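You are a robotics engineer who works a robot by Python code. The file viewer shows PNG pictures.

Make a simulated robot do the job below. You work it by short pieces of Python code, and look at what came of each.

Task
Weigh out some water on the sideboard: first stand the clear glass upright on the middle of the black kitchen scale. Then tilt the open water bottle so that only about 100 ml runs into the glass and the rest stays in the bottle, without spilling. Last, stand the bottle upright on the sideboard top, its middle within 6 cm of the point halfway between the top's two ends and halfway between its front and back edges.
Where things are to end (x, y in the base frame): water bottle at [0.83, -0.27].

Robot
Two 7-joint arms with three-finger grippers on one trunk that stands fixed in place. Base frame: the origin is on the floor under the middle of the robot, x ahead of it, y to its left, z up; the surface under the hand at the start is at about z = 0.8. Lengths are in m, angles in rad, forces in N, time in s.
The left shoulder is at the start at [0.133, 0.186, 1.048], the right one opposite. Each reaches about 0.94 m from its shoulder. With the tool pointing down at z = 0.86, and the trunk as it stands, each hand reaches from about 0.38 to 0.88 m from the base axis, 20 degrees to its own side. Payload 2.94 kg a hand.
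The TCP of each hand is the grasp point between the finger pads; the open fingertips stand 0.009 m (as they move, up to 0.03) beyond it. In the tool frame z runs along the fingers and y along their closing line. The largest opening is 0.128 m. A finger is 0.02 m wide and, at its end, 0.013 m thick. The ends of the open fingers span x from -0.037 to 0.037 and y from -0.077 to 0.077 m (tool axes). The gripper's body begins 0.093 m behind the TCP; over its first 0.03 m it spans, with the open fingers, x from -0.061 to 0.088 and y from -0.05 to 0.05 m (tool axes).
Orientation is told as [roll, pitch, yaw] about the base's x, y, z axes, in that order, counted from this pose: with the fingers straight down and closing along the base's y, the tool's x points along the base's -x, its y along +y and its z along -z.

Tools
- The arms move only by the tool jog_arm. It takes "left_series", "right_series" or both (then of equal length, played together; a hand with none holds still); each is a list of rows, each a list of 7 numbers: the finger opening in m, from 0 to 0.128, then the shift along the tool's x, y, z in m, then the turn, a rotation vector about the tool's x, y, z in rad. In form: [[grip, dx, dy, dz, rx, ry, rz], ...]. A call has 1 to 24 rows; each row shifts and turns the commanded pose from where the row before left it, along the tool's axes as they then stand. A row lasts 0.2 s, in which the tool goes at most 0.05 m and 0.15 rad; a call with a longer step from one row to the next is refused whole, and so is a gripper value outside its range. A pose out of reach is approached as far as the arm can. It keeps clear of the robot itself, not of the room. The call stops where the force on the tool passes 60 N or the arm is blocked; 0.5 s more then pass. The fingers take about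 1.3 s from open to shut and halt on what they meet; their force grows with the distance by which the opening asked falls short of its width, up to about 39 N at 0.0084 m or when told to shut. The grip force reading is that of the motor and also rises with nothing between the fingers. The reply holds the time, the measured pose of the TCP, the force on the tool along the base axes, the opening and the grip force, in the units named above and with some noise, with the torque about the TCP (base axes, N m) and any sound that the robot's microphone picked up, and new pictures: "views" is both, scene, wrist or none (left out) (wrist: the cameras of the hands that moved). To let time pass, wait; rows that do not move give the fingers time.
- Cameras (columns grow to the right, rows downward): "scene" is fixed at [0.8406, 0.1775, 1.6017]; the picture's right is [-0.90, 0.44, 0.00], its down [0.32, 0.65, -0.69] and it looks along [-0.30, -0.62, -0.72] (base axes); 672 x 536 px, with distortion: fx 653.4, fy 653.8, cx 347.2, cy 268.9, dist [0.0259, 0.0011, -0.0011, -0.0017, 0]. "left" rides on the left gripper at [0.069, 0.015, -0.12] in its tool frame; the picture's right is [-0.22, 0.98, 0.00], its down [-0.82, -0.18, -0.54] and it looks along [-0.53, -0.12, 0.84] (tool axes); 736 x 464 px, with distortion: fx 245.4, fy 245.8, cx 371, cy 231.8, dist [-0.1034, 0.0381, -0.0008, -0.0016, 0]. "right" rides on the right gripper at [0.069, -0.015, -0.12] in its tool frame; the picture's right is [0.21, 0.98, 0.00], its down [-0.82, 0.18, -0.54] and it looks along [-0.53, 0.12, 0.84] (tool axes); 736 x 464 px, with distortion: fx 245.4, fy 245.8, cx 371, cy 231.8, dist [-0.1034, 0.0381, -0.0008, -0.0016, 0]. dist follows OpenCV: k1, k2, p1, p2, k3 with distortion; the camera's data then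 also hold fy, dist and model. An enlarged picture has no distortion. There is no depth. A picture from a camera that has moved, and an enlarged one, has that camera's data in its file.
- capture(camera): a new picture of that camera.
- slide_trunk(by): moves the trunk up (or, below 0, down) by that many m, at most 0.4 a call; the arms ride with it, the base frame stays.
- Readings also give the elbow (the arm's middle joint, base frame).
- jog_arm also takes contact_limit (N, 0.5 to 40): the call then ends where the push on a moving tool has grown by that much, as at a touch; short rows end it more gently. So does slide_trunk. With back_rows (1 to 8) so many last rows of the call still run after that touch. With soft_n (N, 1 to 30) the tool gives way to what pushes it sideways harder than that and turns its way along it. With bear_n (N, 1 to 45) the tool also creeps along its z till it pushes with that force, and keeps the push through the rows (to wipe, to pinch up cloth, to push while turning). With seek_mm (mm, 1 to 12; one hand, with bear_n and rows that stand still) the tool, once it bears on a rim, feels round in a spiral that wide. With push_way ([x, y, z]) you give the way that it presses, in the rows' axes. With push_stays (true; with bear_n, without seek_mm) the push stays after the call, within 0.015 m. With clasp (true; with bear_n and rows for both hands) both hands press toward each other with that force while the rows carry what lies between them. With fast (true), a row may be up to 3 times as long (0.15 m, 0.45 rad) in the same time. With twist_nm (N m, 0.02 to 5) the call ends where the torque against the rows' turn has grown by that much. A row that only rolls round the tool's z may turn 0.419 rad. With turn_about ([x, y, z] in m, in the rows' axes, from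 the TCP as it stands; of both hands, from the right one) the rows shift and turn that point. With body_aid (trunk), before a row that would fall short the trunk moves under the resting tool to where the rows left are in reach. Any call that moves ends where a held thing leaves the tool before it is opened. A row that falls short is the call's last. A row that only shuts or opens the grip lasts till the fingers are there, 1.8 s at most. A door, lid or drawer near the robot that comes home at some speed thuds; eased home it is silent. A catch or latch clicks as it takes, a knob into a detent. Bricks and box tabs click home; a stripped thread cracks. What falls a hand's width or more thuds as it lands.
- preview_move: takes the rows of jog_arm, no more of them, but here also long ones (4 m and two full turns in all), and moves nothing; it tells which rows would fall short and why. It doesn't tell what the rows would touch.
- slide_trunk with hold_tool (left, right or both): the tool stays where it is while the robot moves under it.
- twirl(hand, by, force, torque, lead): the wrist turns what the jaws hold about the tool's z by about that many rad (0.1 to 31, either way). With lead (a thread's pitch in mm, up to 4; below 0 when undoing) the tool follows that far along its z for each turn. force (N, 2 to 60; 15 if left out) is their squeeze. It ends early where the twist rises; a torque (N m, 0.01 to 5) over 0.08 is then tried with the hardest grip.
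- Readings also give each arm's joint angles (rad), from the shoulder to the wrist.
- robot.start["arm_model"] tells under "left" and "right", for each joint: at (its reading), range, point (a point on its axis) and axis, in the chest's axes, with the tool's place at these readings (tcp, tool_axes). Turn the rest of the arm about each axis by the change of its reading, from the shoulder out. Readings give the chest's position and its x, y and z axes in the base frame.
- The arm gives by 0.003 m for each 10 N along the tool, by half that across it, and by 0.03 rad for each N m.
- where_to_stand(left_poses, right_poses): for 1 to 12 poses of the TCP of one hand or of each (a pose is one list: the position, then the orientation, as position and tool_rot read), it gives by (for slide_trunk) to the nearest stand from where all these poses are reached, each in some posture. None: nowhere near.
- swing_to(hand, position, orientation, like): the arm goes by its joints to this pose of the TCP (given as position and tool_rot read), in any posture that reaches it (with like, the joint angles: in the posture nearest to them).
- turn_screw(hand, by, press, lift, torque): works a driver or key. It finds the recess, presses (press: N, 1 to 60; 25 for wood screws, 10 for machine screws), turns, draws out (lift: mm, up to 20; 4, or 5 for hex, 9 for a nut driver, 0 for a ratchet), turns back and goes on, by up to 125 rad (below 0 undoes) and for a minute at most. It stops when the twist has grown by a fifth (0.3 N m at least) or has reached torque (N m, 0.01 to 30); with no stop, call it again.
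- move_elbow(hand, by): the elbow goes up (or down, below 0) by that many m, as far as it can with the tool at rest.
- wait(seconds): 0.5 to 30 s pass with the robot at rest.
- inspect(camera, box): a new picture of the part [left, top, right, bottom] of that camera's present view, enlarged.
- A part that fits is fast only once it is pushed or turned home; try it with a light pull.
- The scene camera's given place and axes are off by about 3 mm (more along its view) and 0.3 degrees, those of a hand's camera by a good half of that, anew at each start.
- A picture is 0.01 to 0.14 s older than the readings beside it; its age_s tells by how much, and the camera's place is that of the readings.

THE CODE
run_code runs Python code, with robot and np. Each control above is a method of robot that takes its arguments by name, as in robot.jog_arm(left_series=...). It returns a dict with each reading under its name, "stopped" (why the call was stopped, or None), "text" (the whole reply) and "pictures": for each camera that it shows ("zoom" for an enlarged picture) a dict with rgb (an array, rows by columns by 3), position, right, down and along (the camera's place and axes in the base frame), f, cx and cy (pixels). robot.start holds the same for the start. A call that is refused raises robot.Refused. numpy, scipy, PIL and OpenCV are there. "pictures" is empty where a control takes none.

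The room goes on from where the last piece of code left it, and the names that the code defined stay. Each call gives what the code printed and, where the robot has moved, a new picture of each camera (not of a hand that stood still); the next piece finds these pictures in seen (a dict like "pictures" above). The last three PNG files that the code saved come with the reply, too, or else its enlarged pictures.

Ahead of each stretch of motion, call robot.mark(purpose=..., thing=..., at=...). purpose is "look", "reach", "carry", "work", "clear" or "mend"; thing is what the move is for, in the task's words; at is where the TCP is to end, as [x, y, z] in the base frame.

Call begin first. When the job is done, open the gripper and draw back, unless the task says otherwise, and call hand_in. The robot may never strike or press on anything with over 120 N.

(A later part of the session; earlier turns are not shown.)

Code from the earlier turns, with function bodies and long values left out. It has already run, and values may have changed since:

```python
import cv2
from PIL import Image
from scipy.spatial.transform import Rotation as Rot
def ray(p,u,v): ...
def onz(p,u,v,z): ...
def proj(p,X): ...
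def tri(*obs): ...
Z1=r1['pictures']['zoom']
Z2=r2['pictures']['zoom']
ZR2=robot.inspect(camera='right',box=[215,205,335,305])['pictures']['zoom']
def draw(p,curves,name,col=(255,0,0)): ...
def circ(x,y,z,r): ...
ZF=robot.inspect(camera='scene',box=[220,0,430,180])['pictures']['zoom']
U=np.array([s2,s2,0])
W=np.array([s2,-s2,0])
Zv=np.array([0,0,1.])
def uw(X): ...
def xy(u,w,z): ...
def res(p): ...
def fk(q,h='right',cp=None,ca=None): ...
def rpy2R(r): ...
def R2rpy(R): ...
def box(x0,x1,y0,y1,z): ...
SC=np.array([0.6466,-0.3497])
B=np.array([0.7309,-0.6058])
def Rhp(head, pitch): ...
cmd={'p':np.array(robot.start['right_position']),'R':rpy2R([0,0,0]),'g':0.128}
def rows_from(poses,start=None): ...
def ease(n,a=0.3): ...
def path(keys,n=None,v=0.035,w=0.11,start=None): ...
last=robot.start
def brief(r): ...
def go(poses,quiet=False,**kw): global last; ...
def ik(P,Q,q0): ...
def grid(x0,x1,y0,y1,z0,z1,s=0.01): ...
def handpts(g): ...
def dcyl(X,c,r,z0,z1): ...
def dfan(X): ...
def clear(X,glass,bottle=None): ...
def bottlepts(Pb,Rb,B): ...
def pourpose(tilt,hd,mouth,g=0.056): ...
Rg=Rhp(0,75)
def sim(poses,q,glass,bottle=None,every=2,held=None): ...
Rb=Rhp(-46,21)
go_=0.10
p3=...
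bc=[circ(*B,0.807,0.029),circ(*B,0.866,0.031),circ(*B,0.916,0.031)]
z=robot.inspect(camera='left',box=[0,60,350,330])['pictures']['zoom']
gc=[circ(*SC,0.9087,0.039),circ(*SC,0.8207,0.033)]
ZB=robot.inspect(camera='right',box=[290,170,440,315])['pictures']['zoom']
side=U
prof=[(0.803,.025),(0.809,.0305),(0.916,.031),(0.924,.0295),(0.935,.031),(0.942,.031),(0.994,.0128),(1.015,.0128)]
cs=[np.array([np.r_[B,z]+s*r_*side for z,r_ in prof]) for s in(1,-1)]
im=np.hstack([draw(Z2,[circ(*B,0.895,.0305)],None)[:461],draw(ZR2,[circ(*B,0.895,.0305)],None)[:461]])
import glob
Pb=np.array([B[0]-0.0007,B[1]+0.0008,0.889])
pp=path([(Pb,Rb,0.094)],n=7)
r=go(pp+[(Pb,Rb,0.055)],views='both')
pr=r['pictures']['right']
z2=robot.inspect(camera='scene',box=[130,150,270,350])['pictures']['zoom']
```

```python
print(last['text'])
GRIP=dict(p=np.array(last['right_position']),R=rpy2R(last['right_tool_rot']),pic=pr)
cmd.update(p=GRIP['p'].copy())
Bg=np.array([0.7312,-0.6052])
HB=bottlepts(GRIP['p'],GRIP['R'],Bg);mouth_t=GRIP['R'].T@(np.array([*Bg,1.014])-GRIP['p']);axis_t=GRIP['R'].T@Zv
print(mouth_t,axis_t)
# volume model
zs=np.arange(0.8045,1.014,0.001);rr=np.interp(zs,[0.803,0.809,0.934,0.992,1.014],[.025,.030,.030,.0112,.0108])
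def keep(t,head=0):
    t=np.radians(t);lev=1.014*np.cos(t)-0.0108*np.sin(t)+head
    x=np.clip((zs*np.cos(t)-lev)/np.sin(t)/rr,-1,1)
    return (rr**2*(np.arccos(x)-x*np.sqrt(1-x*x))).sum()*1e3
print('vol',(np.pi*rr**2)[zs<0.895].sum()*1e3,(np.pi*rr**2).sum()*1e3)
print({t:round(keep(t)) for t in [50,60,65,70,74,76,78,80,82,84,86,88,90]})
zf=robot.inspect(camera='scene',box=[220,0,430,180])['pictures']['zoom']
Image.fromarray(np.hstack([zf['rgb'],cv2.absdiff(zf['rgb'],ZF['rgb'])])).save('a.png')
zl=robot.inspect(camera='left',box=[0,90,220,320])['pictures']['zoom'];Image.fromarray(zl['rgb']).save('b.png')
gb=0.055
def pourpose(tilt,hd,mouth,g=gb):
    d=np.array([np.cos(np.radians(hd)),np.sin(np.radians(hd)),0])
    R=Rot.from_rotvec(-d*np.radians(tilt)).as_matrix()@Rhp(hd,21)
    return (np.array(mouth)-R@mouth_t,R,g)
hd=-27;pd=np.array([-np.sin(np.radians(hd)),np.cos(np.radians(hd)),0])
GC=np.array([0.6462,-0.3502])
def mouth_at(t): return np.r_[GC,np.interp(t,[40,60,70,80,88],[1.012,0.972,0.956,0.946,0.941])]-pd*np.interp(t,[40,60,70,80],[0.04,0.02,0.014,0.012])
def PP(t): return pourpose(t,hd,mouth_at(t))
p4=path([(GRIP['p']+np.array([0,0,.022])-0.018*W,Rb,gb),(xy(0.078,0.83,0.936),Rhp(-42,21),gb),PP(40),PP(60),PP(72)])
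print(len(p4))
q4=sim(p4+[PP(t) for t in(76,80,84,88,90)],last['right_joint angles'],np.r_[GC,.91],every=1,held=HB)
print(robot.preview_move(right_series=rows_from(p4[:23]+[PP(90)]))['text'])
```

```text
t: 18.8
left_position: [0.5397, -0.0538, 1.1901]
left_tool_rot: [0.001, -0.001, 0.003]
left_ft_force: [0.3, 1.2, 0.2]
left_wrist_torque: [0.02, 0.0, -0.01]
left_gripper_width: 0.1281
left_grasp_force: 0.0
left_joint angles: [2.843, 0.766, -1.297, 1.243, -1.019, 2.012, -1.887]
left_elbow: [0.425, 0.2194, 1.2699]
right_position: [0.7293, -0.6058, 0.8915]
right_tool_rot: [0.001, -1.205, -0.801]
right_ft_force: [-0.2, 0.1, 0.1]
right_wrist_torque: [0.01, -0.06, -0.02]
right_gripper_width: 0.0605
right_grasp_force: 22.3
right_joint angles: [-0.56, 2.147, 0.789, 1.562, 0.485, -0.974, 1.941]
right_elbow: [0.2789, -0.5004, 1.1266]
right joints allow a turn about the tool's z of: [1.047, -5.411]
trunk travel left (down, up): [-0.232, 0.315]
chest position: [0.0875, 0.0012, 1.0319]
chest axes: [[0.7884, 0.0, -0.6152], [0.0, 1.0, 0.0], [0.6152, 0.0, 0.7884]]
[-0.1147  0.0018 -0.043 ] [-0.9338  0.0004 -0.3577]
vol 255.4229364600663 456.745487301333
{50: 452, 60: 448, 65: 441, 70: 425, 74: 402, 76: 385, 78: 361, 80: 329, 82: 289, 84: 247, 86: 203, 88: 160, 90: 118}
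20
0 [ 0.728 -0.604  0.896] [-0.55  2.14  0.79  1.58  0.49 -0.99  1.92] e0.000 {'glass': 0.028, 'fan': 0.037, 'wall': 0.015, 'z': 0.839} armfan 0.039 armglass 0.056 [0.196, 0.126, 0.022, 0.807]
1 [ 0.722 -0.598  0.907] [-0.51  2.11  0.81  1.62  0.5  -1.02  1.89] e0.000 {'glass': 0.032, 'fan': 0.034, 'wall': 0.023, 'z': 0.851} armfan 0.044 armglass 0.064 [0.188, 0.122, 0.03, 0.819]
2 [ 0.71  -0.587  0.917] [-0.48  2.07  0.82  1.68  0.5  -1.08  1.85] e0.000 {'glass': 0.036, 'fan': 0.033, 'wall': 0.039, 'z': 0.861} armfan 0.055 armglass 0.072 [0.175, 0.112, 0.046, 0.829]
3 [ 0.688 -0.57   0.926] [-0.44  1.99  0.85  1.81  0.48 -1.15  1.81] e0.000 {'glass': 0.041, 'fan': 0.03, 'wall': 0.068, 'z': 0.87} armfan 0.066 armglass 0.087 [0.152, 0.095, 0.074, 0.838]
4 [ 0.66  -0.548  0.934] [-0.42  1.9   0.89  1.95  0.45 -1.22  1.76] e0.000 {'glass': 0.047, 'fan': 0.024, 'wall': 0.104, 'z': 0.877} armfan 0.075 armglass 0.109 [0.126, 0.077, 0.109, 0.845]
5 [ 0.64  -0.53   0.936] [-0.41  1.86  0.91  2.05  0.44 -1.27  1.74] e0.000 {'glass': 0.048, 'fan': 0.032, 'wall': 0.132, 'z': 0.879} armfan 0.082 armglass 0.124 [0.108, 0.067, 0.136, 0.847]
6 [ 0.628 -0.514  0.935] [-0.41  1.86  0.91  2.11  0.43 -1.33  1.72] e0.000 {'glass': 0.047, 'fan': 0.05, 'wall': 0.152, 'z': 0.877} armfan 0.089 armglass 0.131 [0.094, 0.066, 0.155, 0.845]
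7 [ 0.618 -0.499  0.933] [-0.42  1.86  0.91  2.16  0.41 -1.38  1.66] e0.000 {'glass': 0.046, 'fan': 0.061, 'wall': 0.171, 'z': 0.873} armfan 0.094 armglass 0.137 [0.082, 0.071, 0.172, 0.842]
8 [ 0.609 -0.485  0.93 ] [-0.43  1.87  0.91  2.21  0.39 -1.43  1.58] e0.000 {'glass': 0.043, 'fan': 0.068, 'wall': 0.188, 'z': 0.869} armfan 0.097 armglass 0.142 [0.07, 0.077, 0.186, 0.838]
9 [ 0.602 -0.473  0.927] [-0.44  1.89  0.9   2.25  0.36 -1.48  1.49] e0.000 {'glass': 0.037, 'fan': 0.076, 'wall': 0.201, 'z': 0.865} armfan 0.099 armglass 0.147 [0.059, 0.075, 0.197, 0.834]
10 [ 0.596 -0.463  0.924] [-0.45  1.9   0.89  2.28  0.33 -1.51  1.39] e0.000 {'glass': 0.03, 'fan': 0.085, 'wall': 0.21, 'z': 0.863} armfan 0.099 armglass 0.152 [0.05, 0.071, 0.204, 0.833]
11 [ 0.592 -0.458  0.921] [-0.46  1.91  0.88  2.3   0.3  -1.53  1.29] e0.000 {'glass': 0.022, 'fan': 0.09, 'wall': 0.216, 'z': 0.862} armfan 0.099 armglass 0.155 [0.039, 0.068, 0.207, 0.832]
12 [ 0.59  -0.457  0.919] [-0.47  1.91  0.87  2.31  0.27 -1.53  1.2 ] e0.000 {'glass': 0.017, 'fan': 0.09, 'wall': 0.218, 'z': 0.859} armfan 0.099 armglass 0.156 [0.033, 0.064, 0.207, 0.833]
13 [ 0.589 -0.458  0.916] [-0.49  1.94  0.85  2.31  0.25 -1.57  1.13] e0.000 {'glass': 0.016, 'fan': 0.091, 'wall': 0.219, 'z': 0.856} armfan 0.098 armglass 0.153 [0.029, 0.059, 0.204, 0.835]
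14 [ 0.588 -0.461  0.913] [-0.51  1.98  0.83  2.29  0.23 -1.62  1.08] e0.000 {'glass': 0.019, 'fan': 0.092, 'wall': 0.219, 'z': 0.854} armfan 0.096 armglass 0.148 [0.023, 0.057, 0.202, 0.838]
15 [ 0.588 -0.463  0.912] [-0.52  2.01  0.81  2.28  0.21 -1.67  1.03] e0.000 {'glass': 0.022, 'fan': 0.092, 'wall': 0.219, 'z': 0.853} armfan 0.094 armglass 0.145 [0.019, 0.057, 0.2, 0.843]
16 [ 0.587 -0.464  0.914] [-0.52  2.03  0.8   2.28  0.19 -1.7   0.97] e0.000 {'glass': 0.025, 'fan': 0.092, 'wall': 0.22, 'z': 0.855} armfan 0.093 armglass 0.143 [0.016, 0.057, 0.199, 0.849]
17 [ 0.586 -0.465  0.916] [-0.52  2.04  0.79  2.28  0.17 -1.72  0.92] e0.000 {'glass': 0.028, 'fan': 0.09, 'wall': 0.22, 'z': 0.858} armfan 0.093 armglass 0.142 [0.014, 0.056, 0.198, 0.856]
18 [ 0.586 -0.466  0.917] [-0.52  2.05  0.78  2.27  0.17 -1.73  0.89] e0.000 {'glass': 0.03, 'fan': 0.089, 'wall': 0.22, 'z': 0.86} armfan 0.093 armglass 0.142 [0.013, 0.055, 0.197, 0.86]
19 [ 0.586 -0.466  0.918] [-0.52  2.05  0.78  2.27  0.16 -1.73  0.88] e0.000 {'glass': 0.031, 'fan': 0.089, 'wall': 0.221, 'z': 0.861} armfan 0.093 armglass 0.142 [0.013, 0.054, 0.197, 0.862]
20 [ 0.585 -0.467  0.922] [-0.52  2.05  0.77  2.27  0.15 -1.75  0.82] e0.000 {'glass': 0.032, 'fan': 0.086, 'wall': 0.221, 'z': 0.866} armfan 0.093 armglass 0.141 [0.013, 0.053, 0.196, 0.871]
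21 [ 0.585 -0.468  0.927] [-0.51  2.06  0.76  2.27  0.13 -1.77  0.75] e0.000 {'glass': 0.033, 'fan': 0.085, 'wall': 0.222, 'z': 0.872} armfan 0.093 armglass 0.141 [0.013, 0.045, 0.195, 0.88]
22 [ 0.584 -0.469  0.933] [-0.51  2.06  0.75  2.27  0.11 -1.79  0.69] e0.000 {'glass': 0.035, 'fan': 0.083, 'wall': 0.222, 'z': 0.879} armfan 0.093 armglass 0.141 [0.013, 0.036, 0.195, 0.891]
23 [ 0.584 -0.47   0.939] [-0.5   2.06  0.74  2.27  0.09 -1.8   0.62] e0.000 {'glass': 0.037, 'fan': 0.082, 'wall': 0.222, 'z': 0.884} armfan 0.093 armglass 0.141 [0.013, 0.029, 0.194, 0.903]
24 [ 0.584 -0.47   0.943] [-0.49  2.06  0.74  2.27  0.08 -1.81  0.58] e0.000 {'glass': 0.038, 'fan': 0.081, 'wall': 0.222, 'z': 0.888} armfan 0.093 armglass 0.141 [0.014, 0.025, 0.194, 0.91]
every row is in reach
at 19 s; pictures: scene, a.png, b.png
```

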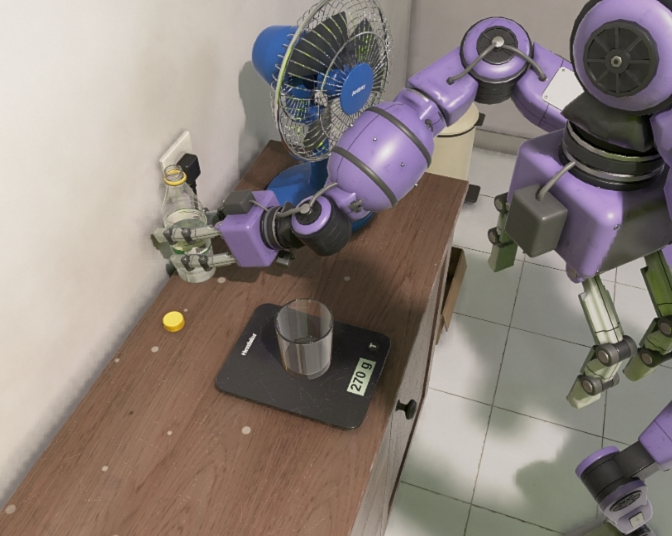

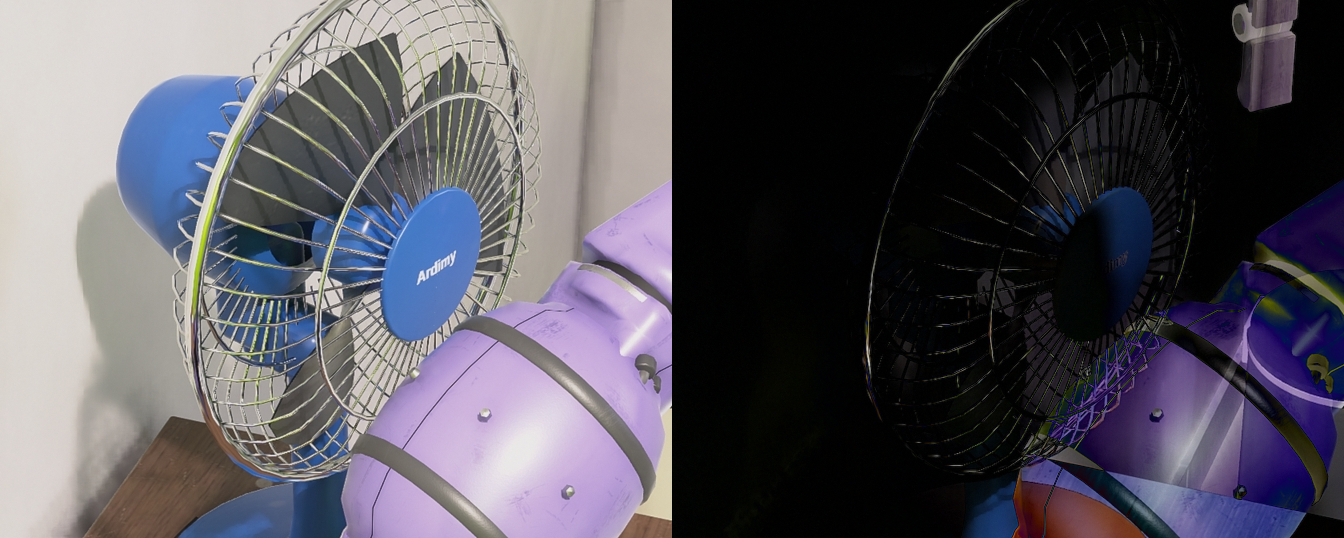

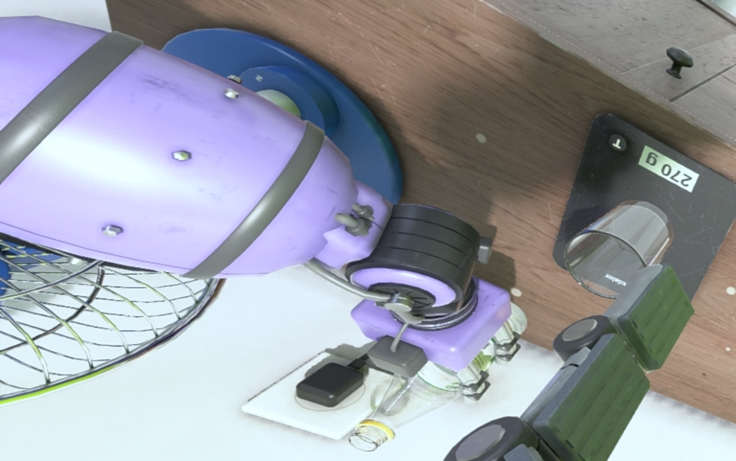

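```python
def mouth_at(t): return np.r_[GC,np.interp(t,[40,60,70,80,88],[1.024,0.983,0.962,0.948,0.942])]-pd*np.interp(t,[40,60,70,80],[0.048,0.023,0.015,0.012])
p4=path([(GRIP['p']+np.array([0,0,.022])-0.018*W,Rb,gb),(xy(0.082,0.83,0.934),Rhp(-42,21),gb),PP(40),PP(60),PP(70)],n=24)
sim(p4,last['right_joint angles'],np.r_[GC,.91],every=3,held=HB)
robot.mark(purpose='carry',thing='water bottle',at=p4[-1][0].tolist())
r=go(p4,views='both')
def state(r):
    P=np.array(r['right_position']);R=rpy2R(r['right_tool_rot']);return P+R@mouth_t,np.degrees(np.arccos((R@axis_t)[2]))
print(state(r),mouth_at(70))
def look(r,over=True):
    P=np.array(r['right_position']);R=rpy2R(r['right_tool_rot'])
    tf=lambda X:((X-GRIP['p'])@GRIP['R'])@R.T+P
    cs=[tf(circ(*Bg,1.014,.0128)),tf(circ(*Bg,0.807,.029)),circ(*GC,.9095,.039)] if over else []
    z=robot.inspect(camera='left',box=[150,130,310,270])['pictures']['zoom']
    z2=robot.inspect(camera='scene',box=[220,210,410,410])['pictures']['zoom']
    draw(z,cs,'b.png');draw(z2,cs,'c.png');return z,z2
zz=look(r)
```

```text
0 [ 0.728 -0.605  0.894] [-0.55  2.14  0.79  1.57  0.49 -0.99  1.93] e0.000 {'glass': 0.027, 'fan': 0.037, 'wall': 0.014, 'z': 0.838} armfan 0.038 armglass 0.055 [0.196, 0.126, 0.021, 0.806]
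3 [ 0.705 -0.582  0.92 ] [-0.47  2.05  0.83  1.72  0.5  -1.1   1.84] e0.000 {'glass': 0.036, 'fan': 0.035, 'wall': 0.047, 'z': 0.863} armfan 0.060 armglass 0.075 [0.168, 0.108, 0.053, 0.831]
6 [ 0.646 -0.53   0.934] [-0.41  1.88  0.9   2.03  0.44 -1.26  1.76] e0.000 {'glass': 0.044, 'fan': 0.032, 'wall': 0.127, 'z': 0.877} armfan 0.081 armglass 0.118 [0.108, 0.072, 0.132, 0.845]
9 [ 0.615 -0.497  0.934] [-0.41  1.86  0.91  2.17  0.41 -1.39  1.64] e0.000 {'glass': 0.047, 'fan': 0.061, 'wall': 0.175, 'z': 0.873} armfan 0.095 armglass 0.139 [0.081, 0.072, 0.175, 0.842]
12 [ 0.594 -0.472  0.933] [-0.44  1.86  0.91  2.28  0.35 -1.49  1.38] e0.000 {'glass': 0.042, 'fan': 0.073, 'wall': 0.206, 'z': 0.871} armfan 0.101 armglass 0.157 [0.061, 0.067, 0.201, 0.841]
15 [ 0.587 -0.464  0.931] [-0.47  1.87  0.91  2.32  0.28 -1.52  1.13] e0.000 {'glass': 0.03, 'fan': 0.079, 'wall': 0.216, 'z': 0.871} armfan 0.102 armglass 0.163 [0.046, 0.061, 0.204, 0.846]
18 [ 0.586 -0.465  0.924] [-0.51  1.96  0.86  2.3   0.22 -1.64  1.01] e0.000 {'glass': 0.024, 'fan': 0.084, 'wall': 0.218, 'z': 0.865} armfan 0.097 armglass 0.150 [0.031, 0.061, 0.2, 0.852]
21 [ 0.586 -0.466  0.922] [-0.53  2.02  0.82  2.28  0.18 -1.71  0.9 ] e0.000 {'glass': 0.029, 'fan': 0.086, 'wall': 0.22, 'z': 0.864} armfan 0.093 armglass 0.144 [0.021, 0.058, 0.197, 0.861]
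23 [ 0.586 -0.466  0.922] [-0.53  2.03  0.81  2.28  0.17 -1.72  0.88] e0.000 {'glass': 0.03, 'fan': 0.086, 'wall': 0.22, 'z': 0.864} armfan 0.093 armglass 0.143 [0.019, 0.056, 0.197, 0.863]
t 23.9 stop None pos [0.5859, -0.4669, 0.9202] rot [-1.44, -0.322, 0.712] F [0.4, 0.1, -2.9] T [0.08, 0.01, 0.02] w 0.0605 gf 21.7 q [-0.459, 2.033, 0.735, 2.281, 0.178, -1.717, 0.888] elb [0.2423, -0.521, 1.1225] chest [0.0877, 0.0011, 1.0319]
err [-0.0001 -0.0007 -0.0016] [-0.0012  0.0029  0.0006]
(array([ 0.6394, -0.3641,  0.9601]), np.float64(70.15697251641984)) [ 0.6394 -0.3636  0.962 ]
at 24 s; pictures: scene, right, b.png, c.png
```

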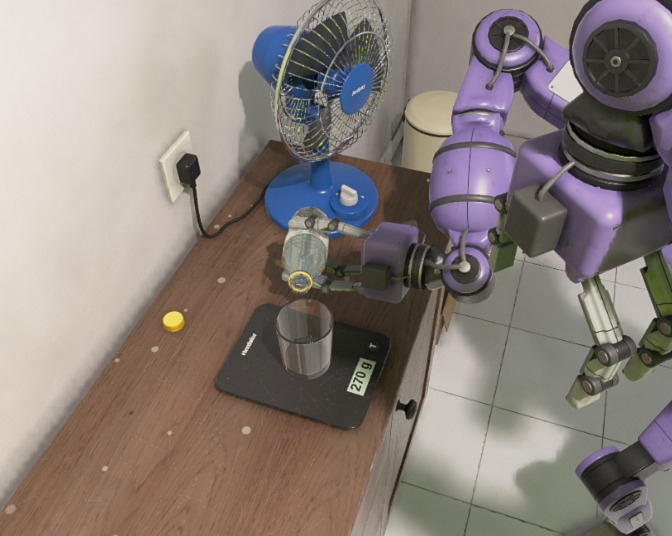

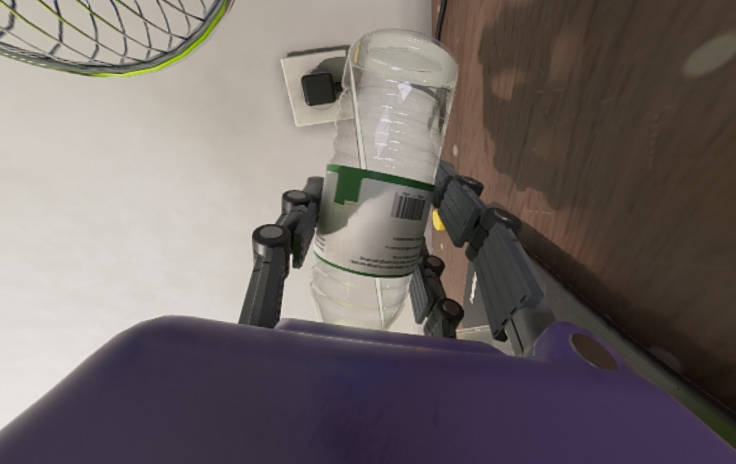

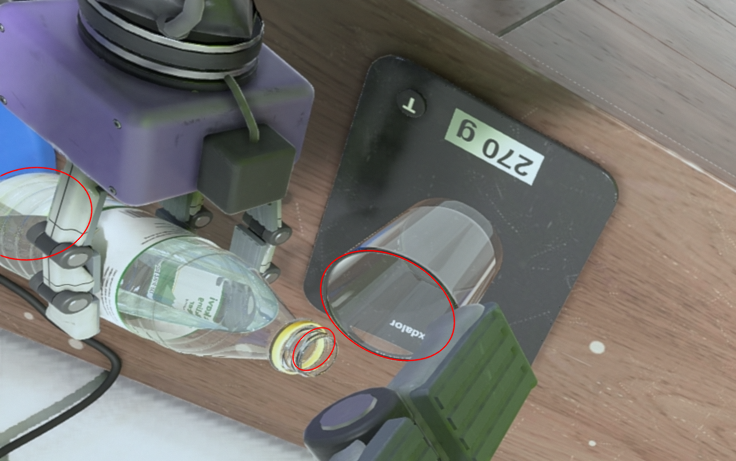

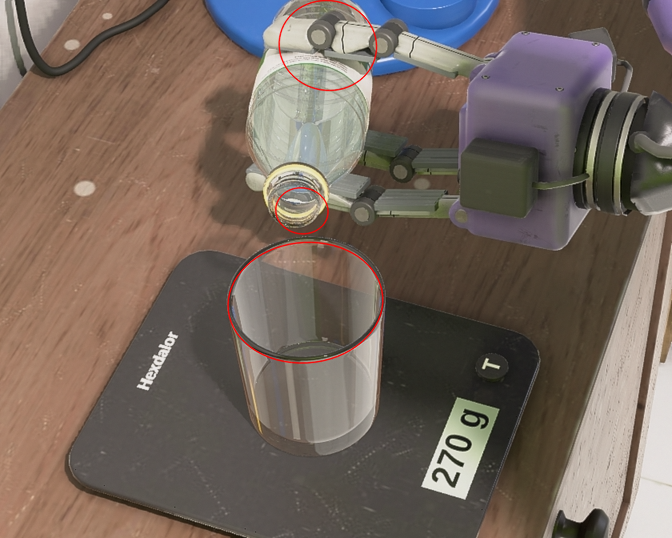

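```python
from scipy.optimize import brentq
print('mouth',tri((zz[0],316,353),(zz[1],298,202)),'rim',tri((zz[0],390,304),(zz[1],306.5,298)))
def waterline(r,V):
    P=np.array(r['right_position']);R=rpy2R(r['right_tool_rot']);m,t=state(r)
    h=brentq(lambda h:keep(t,h)-V,-0.1,0.03);a=R@axis_t
    dn=-Zv+a*a[2];dn/=np.linalg.norm(dn);sd=np.cross(a,dn);tr=np.radians(t)
    lev=1.014*np.cos(tr)-0.0108*np.sin(tr)+h;x=(zs*np.cos(tr)-lev)/np.sin(tr);ok=abs(x)<rr
    c=m+np.outer(zs[ok]-1.014,a)+np.outer(x[ok],dn);y=np.sqrt(rr[ok]**2-x[ok]**2)
    return h,np.vstack([c+np.outer(y,sd),(c-np.outer(y,sd))[::-1]])
h,wl=waterline(r,255);print(h)
zr=robot.inspect(camera='right',box=[220,20,560,335])['pictures']['zoom']
zl=robot.inspect(camera='left',box=[160,195,260,260])['pictures']['zoom']
Image.fromarray(np.hstack([draw(zr,[wl],None),zr['rgb']])).save('a.png')
Image.fromarray(np.hstack([draw(zl,[wl],None),zl['rgb']])).save('b.png')
```

```text
mouth (array([ 0.6406, -0.3635,  0.9645]), [0.0021040070091933043, 0.002104007009193212]) rim (array([ 0.6449, -0.3502,  0.9086]), [0.001409231376162136, 0.0014092313761621892])
-0.029563407634529807
at 24 s; pictures: a.png, b.png
```

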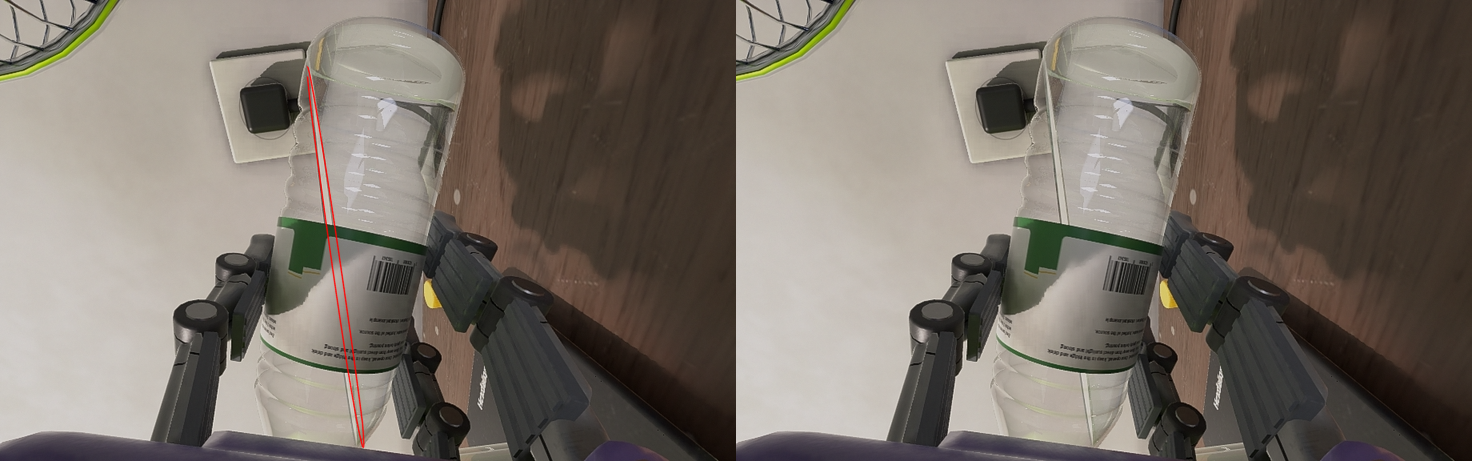

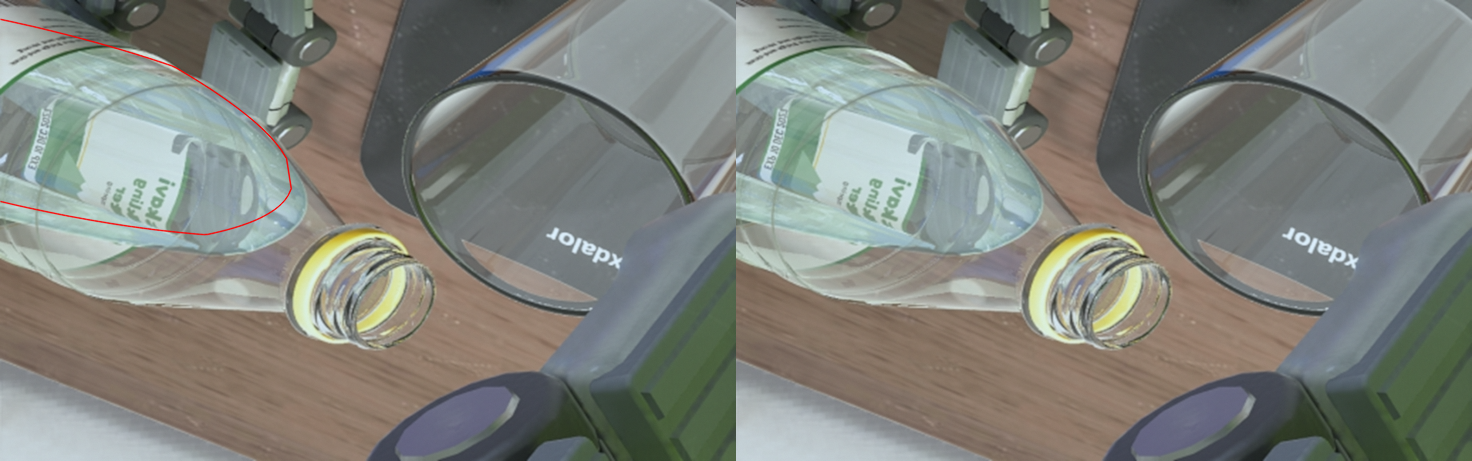

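```python
from PIL import ImageDraw
DC=np.array([onz(Z1,*q,0.8207) for q in [(443,259),(477,174),(517.5,184),(485,271)]])
def disp():
    rr_=robot.inspect(camera='scene',box=[255,265,395,405]);z=rr_['pictures']['zoom']
    H=cv2.getPerspectiveTransform(proj(z,DC).astype(np.float32),np.float32([[0,0],[150,0],[150,60],[0,60]]))
    return cv2.warpPerspective(z['rgb'],H,(150,60)),z
def binz(d):
    g=cv2.cvtColor(d,cv2.COLOR_RGB2GRAY)[4:-4,4:-4];return g<110
def changed(a,b): return (binz(a)!=binz(b)).sum()
log=[]
def rec(r):
    d,z=disp();log.append((r['t'],state(r)[1],d,z));return d
def sheet(n=8):
    L=log[-n:];im=Image.new('RGB',(980,max(540,64*len(L))),'white');D=ImageDraw.Draw(im)
    for i,(t,a,d,z) in enumerate(L):
        im.paste(Image.fromarray(d),(0,64*i));D.text((160,64*i+20),'t=%.1f tilt=%.2f'%(t,a),fill='black')
    im.paste(Image.fromarray(L[-1][3]['rgb']),(305,0));im.save('a.png')
d0=rec(r);tilt=70
def tilt_to(t1,n):
    global tilt
    r=go([PP(tilt+(t1-tilt)*s) for s in np.arange(1,n+1)/n],quiet=True);tilt=t1
    print(r['t'],r['stopped'],t1,state(r),r['right_ft_force'],[l for l in r['text'].split('\n') if 'sound' in l or 'heard' in l]);return r
robot.mark(purpose='work',thing='water bottle',at=PP(88)[0].tolist())
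for t1,n in[(79,5),(82.5,4),(84.5,4)]:
    r=tilt_to(t1,n);c=changed(rec(r),d0);print(c)
    if c>60 or r['stopped']:break
sheet()
```

```text
25.4 None 79 (array([ 0.6401, -0.3613,  0.9486]), np.float64(78.95878789305883)) [-0.2, -0.1, -2.3] []
1
26.6 None 82.5 (array([ 0.6403, -0.3601,  0.9454]), np.float64(82.49522281191759)) [0.0, -0.3, -2.7] []
4
27.6 None 84.5 (array([ 0.6403, -0.3608,  0.9434]), np.float64(84.17651285876222)) [0.0, -0.7, -2.6] []
1
at 28 s; pictures: scene, right, a.png
```

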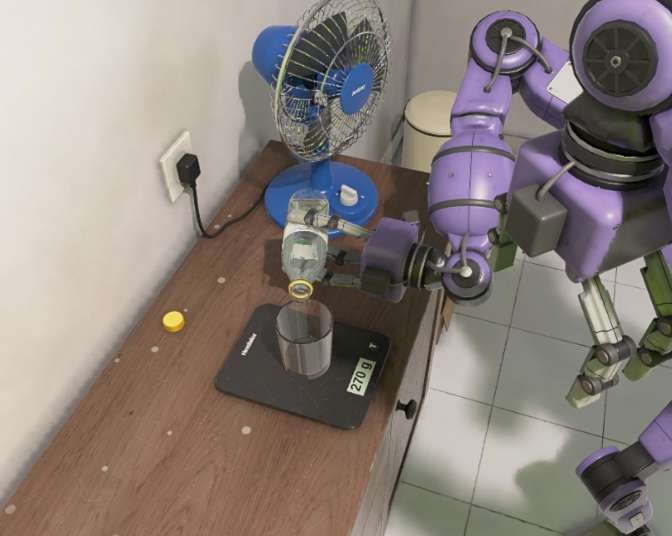

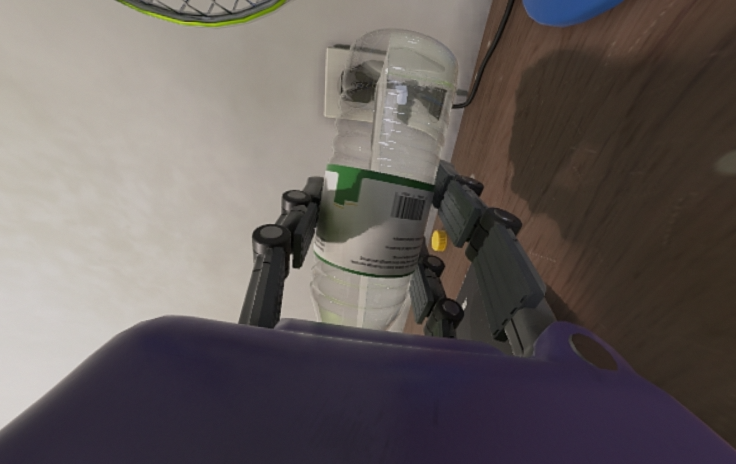

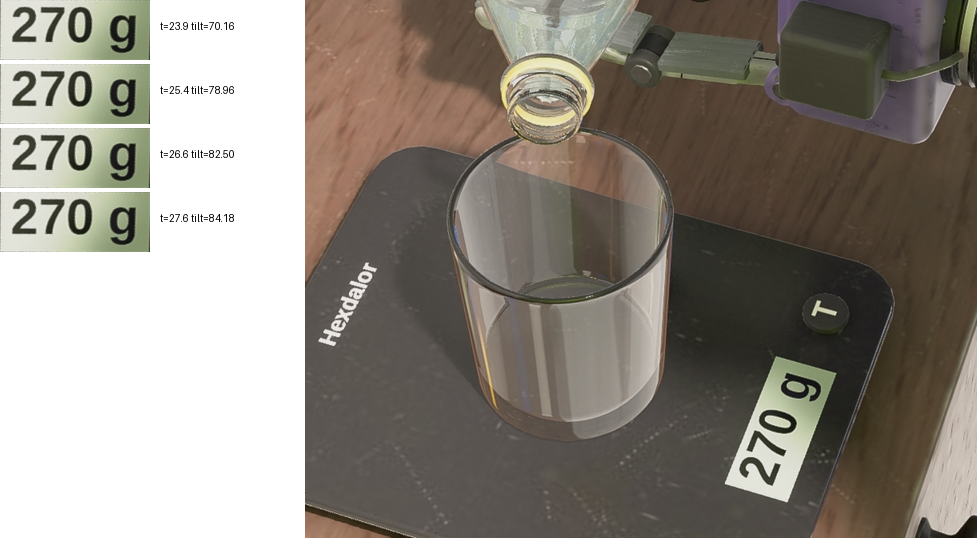

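```python
for t1,n in[(86.3,4),(87.3,4)]:
    r=tilt_to(t1,n);c=changed(rec(r),d0);print(c)
    if c>60 or r['stopped']:break
sheet()
zl=robot.inspect(camera='left',box=[180,180,280,260])['pictures']['zoom'];Image.fromarray(zl['rgb']).save('b.png')
```

```text
29.1 None 86.3 (array([ 0.6408, -0.3614,  0.9421]), np.float64(86.07583136593377)) [-0.2, 0.5, -3.1] []
7
30.0 None 87.3 (array([ 0.6411, -0.3604,  0.941 ]), np.float64(87.0261907381665)) [-0.5, 0.2, -1.2] []
814
at 30 s; pictures: scene, right, a.png, b.png
```

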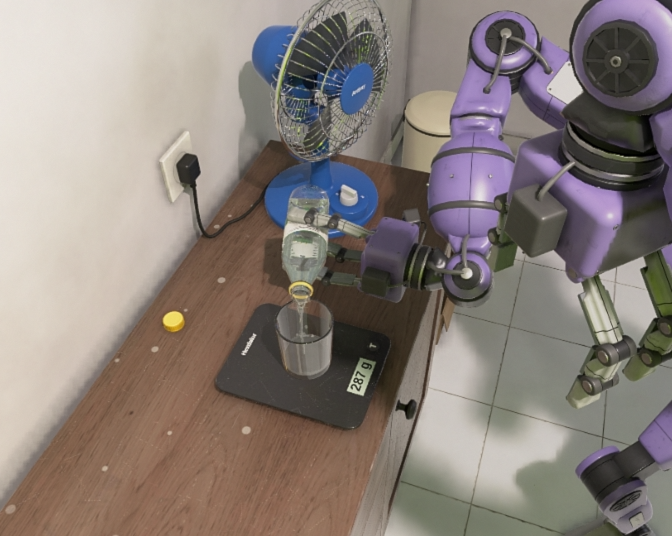

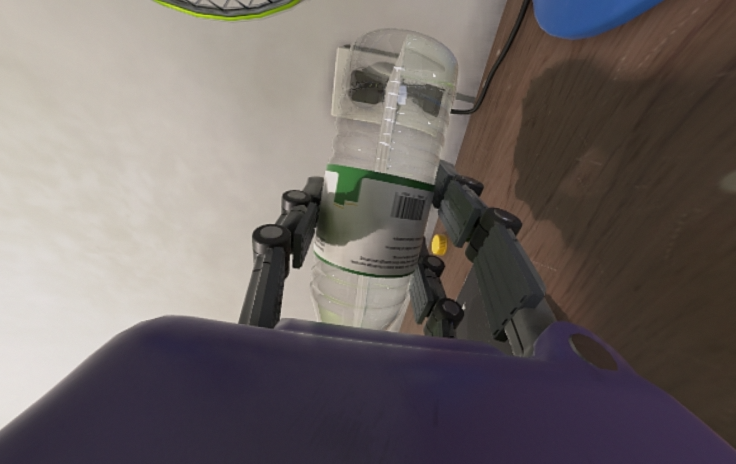

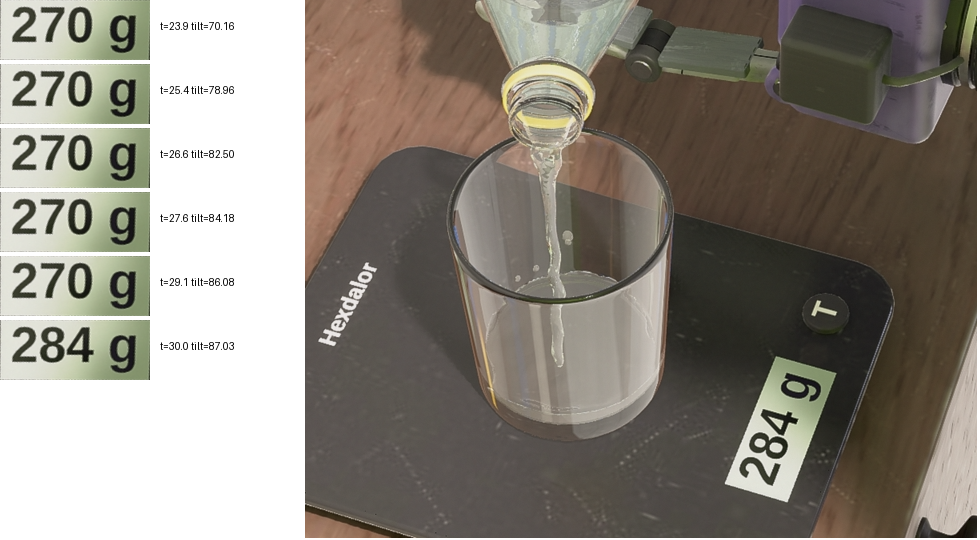

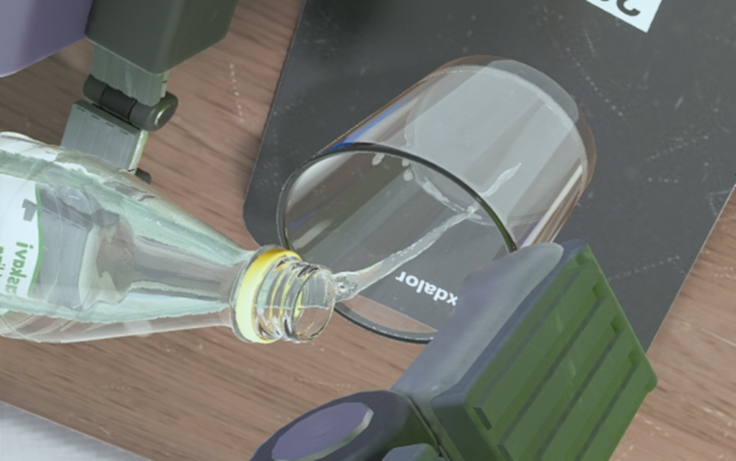

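```python
r=robot.wait(seconds=0.5);rec(r);print(r['t'],state(r));sheet()
```

```text
33.5 (array([ 0.6411, -0.3604,  0.9411]), np.float64(87.0261907381665))
at 34 s; pictures: scene, a.png
```

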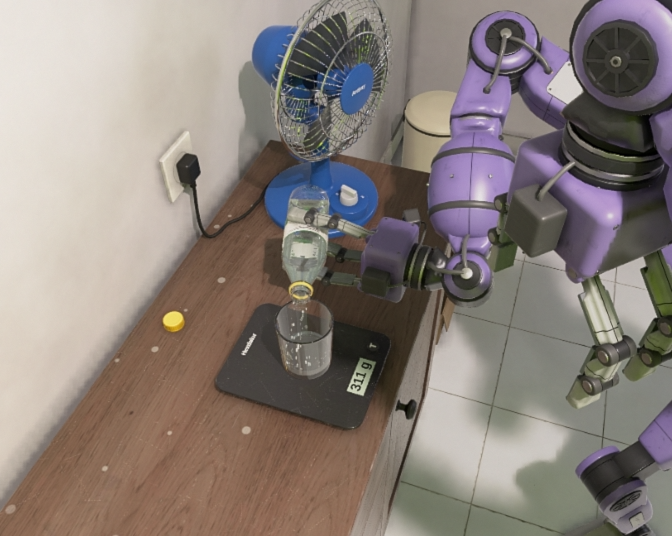

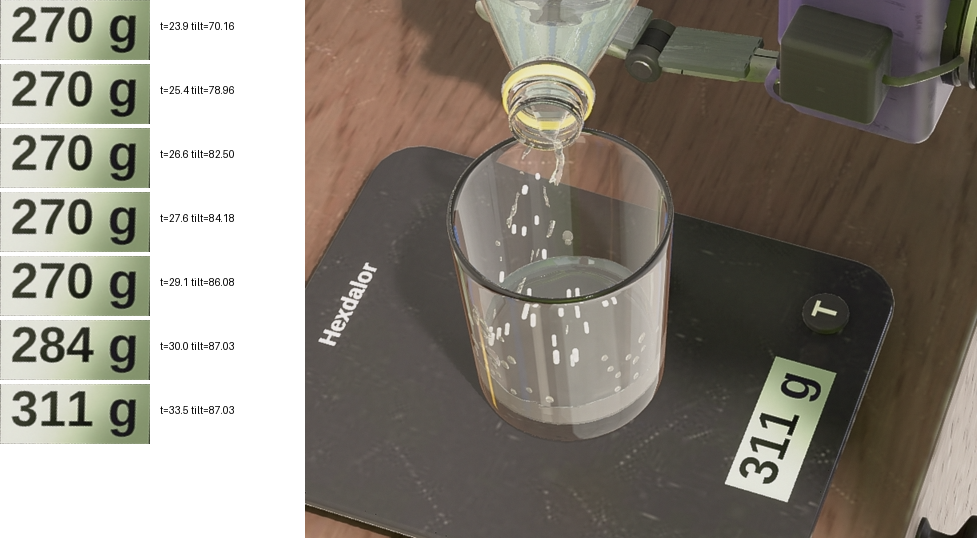

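```python
from PIL import ImageFont
def norm(d):
    g=cv2.cvtColor(d,cv2.COLOR_RGB2GRAY).astype(np.float32);bg=np.percentile(g[3:57],88,axis=0);bg=cv2.GaussianBlur(bg[None].astype(np.float32),(0,0),2)
    return np.clip(1-g/bg,0,1).astype(np.float32)
X0=[11,39,66];TM={}
for d,s_ in[(log[0][2],'270'),(log[5][2],'284'),(log[6][2],'311')]:
    n_=norm(d)
    for i,ch in enumerate(s_):TM.setdefault(ch,n_[7:50,X0[i]:X0[i]+27])
ys,xs=np.where(TM['8']>0.45);SY={}
for ch in'569':
    im=Image.new('L',(160,160));ImageDraw.Draw(im).text((20,10),ch,fill=255,font=ImageFont.load_default(size=100),stroke_width=3,stroke_fill=255)
    a=np.array(im.crop(im.getbbox()).resize((xs.max()-xs.min()+1,ys.max()-ys.min()+1),Image.LANCZOS))/255.
    t_=np.zeros_like(TM['8']);t_[ys.min():ys.max()+1,xs.min():xs.max()+1]=a;SY[ch]=cv2.GaussianBlur(t_,(0,0),0.8)
def ocr(d):
    n_=norm(d);o=''
    for x in X0:
        c=n_[5:52,x-2:x+29];sc_={k:cv2.matchTemplate(c,t_,cv2.TM_CCOEFF_NORMED).max() for k,t_ in TM.items()};k=max(sc_,key=sc_.get)
        if sc_[k]<0.93:
            sc_={k:cv2.matchTemplate(c,t_,cv2.TM_CCOEFF_NORMED).max() for k,t_ in SY.items()};k=max(sc_,key=sc_.get)
        o+=k
    return int(o)
assert [ocr(l[2]) for l in log]==[270]*5+[284,311]
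w0=ocr(rec(r));print('now',w0)
assert 309<=w0<=330
tmax=tilt+(382-w0)/22
r=tilt_to(tilt+(369-w0)/22,9);w=ocr(rec(r));tp=r['t'];print(w);done=False
for i in range(14):
    r=robot.wait(seconds=0.5);w2=ocr(rec(r));rate=max(0,(w2-w)/(r['t']-tp));w,tp=w2,r['t'];print(tp,w,round(rate,1))
    if w+0.6*rate>=368.5:
        r=tilt_to(82,3);done=True;print(ocr(rec(r)));break
    if rate<5 and w+1.2*rate<367 and tilt+0.3<=tmax:
        r=tilt_to(tilt+0.3,1)
print(done);sheet(14)
```

```text
now 323
38.3 None 89.39090909090909 (array([ 0.6411, -0.3607,  0.9394]), np.float64(89.39966390743044)) [-0.3, 0.1, -2.5] []
336
38.9 343 11.7
39.5 349 10.0
40.0 354 10.0
40.6 358 6.7
41.2 361 5.0
41.8 364 5.0
42.4 367 5.0
43.4 None 82 (array([ 0.6407, -0.3602,  0.944 ]), np.float64(81.9322721578401)) [0.1, -0.1, -2.1] []
366
True
at 43 s; pictures: scene, right, a.png
```

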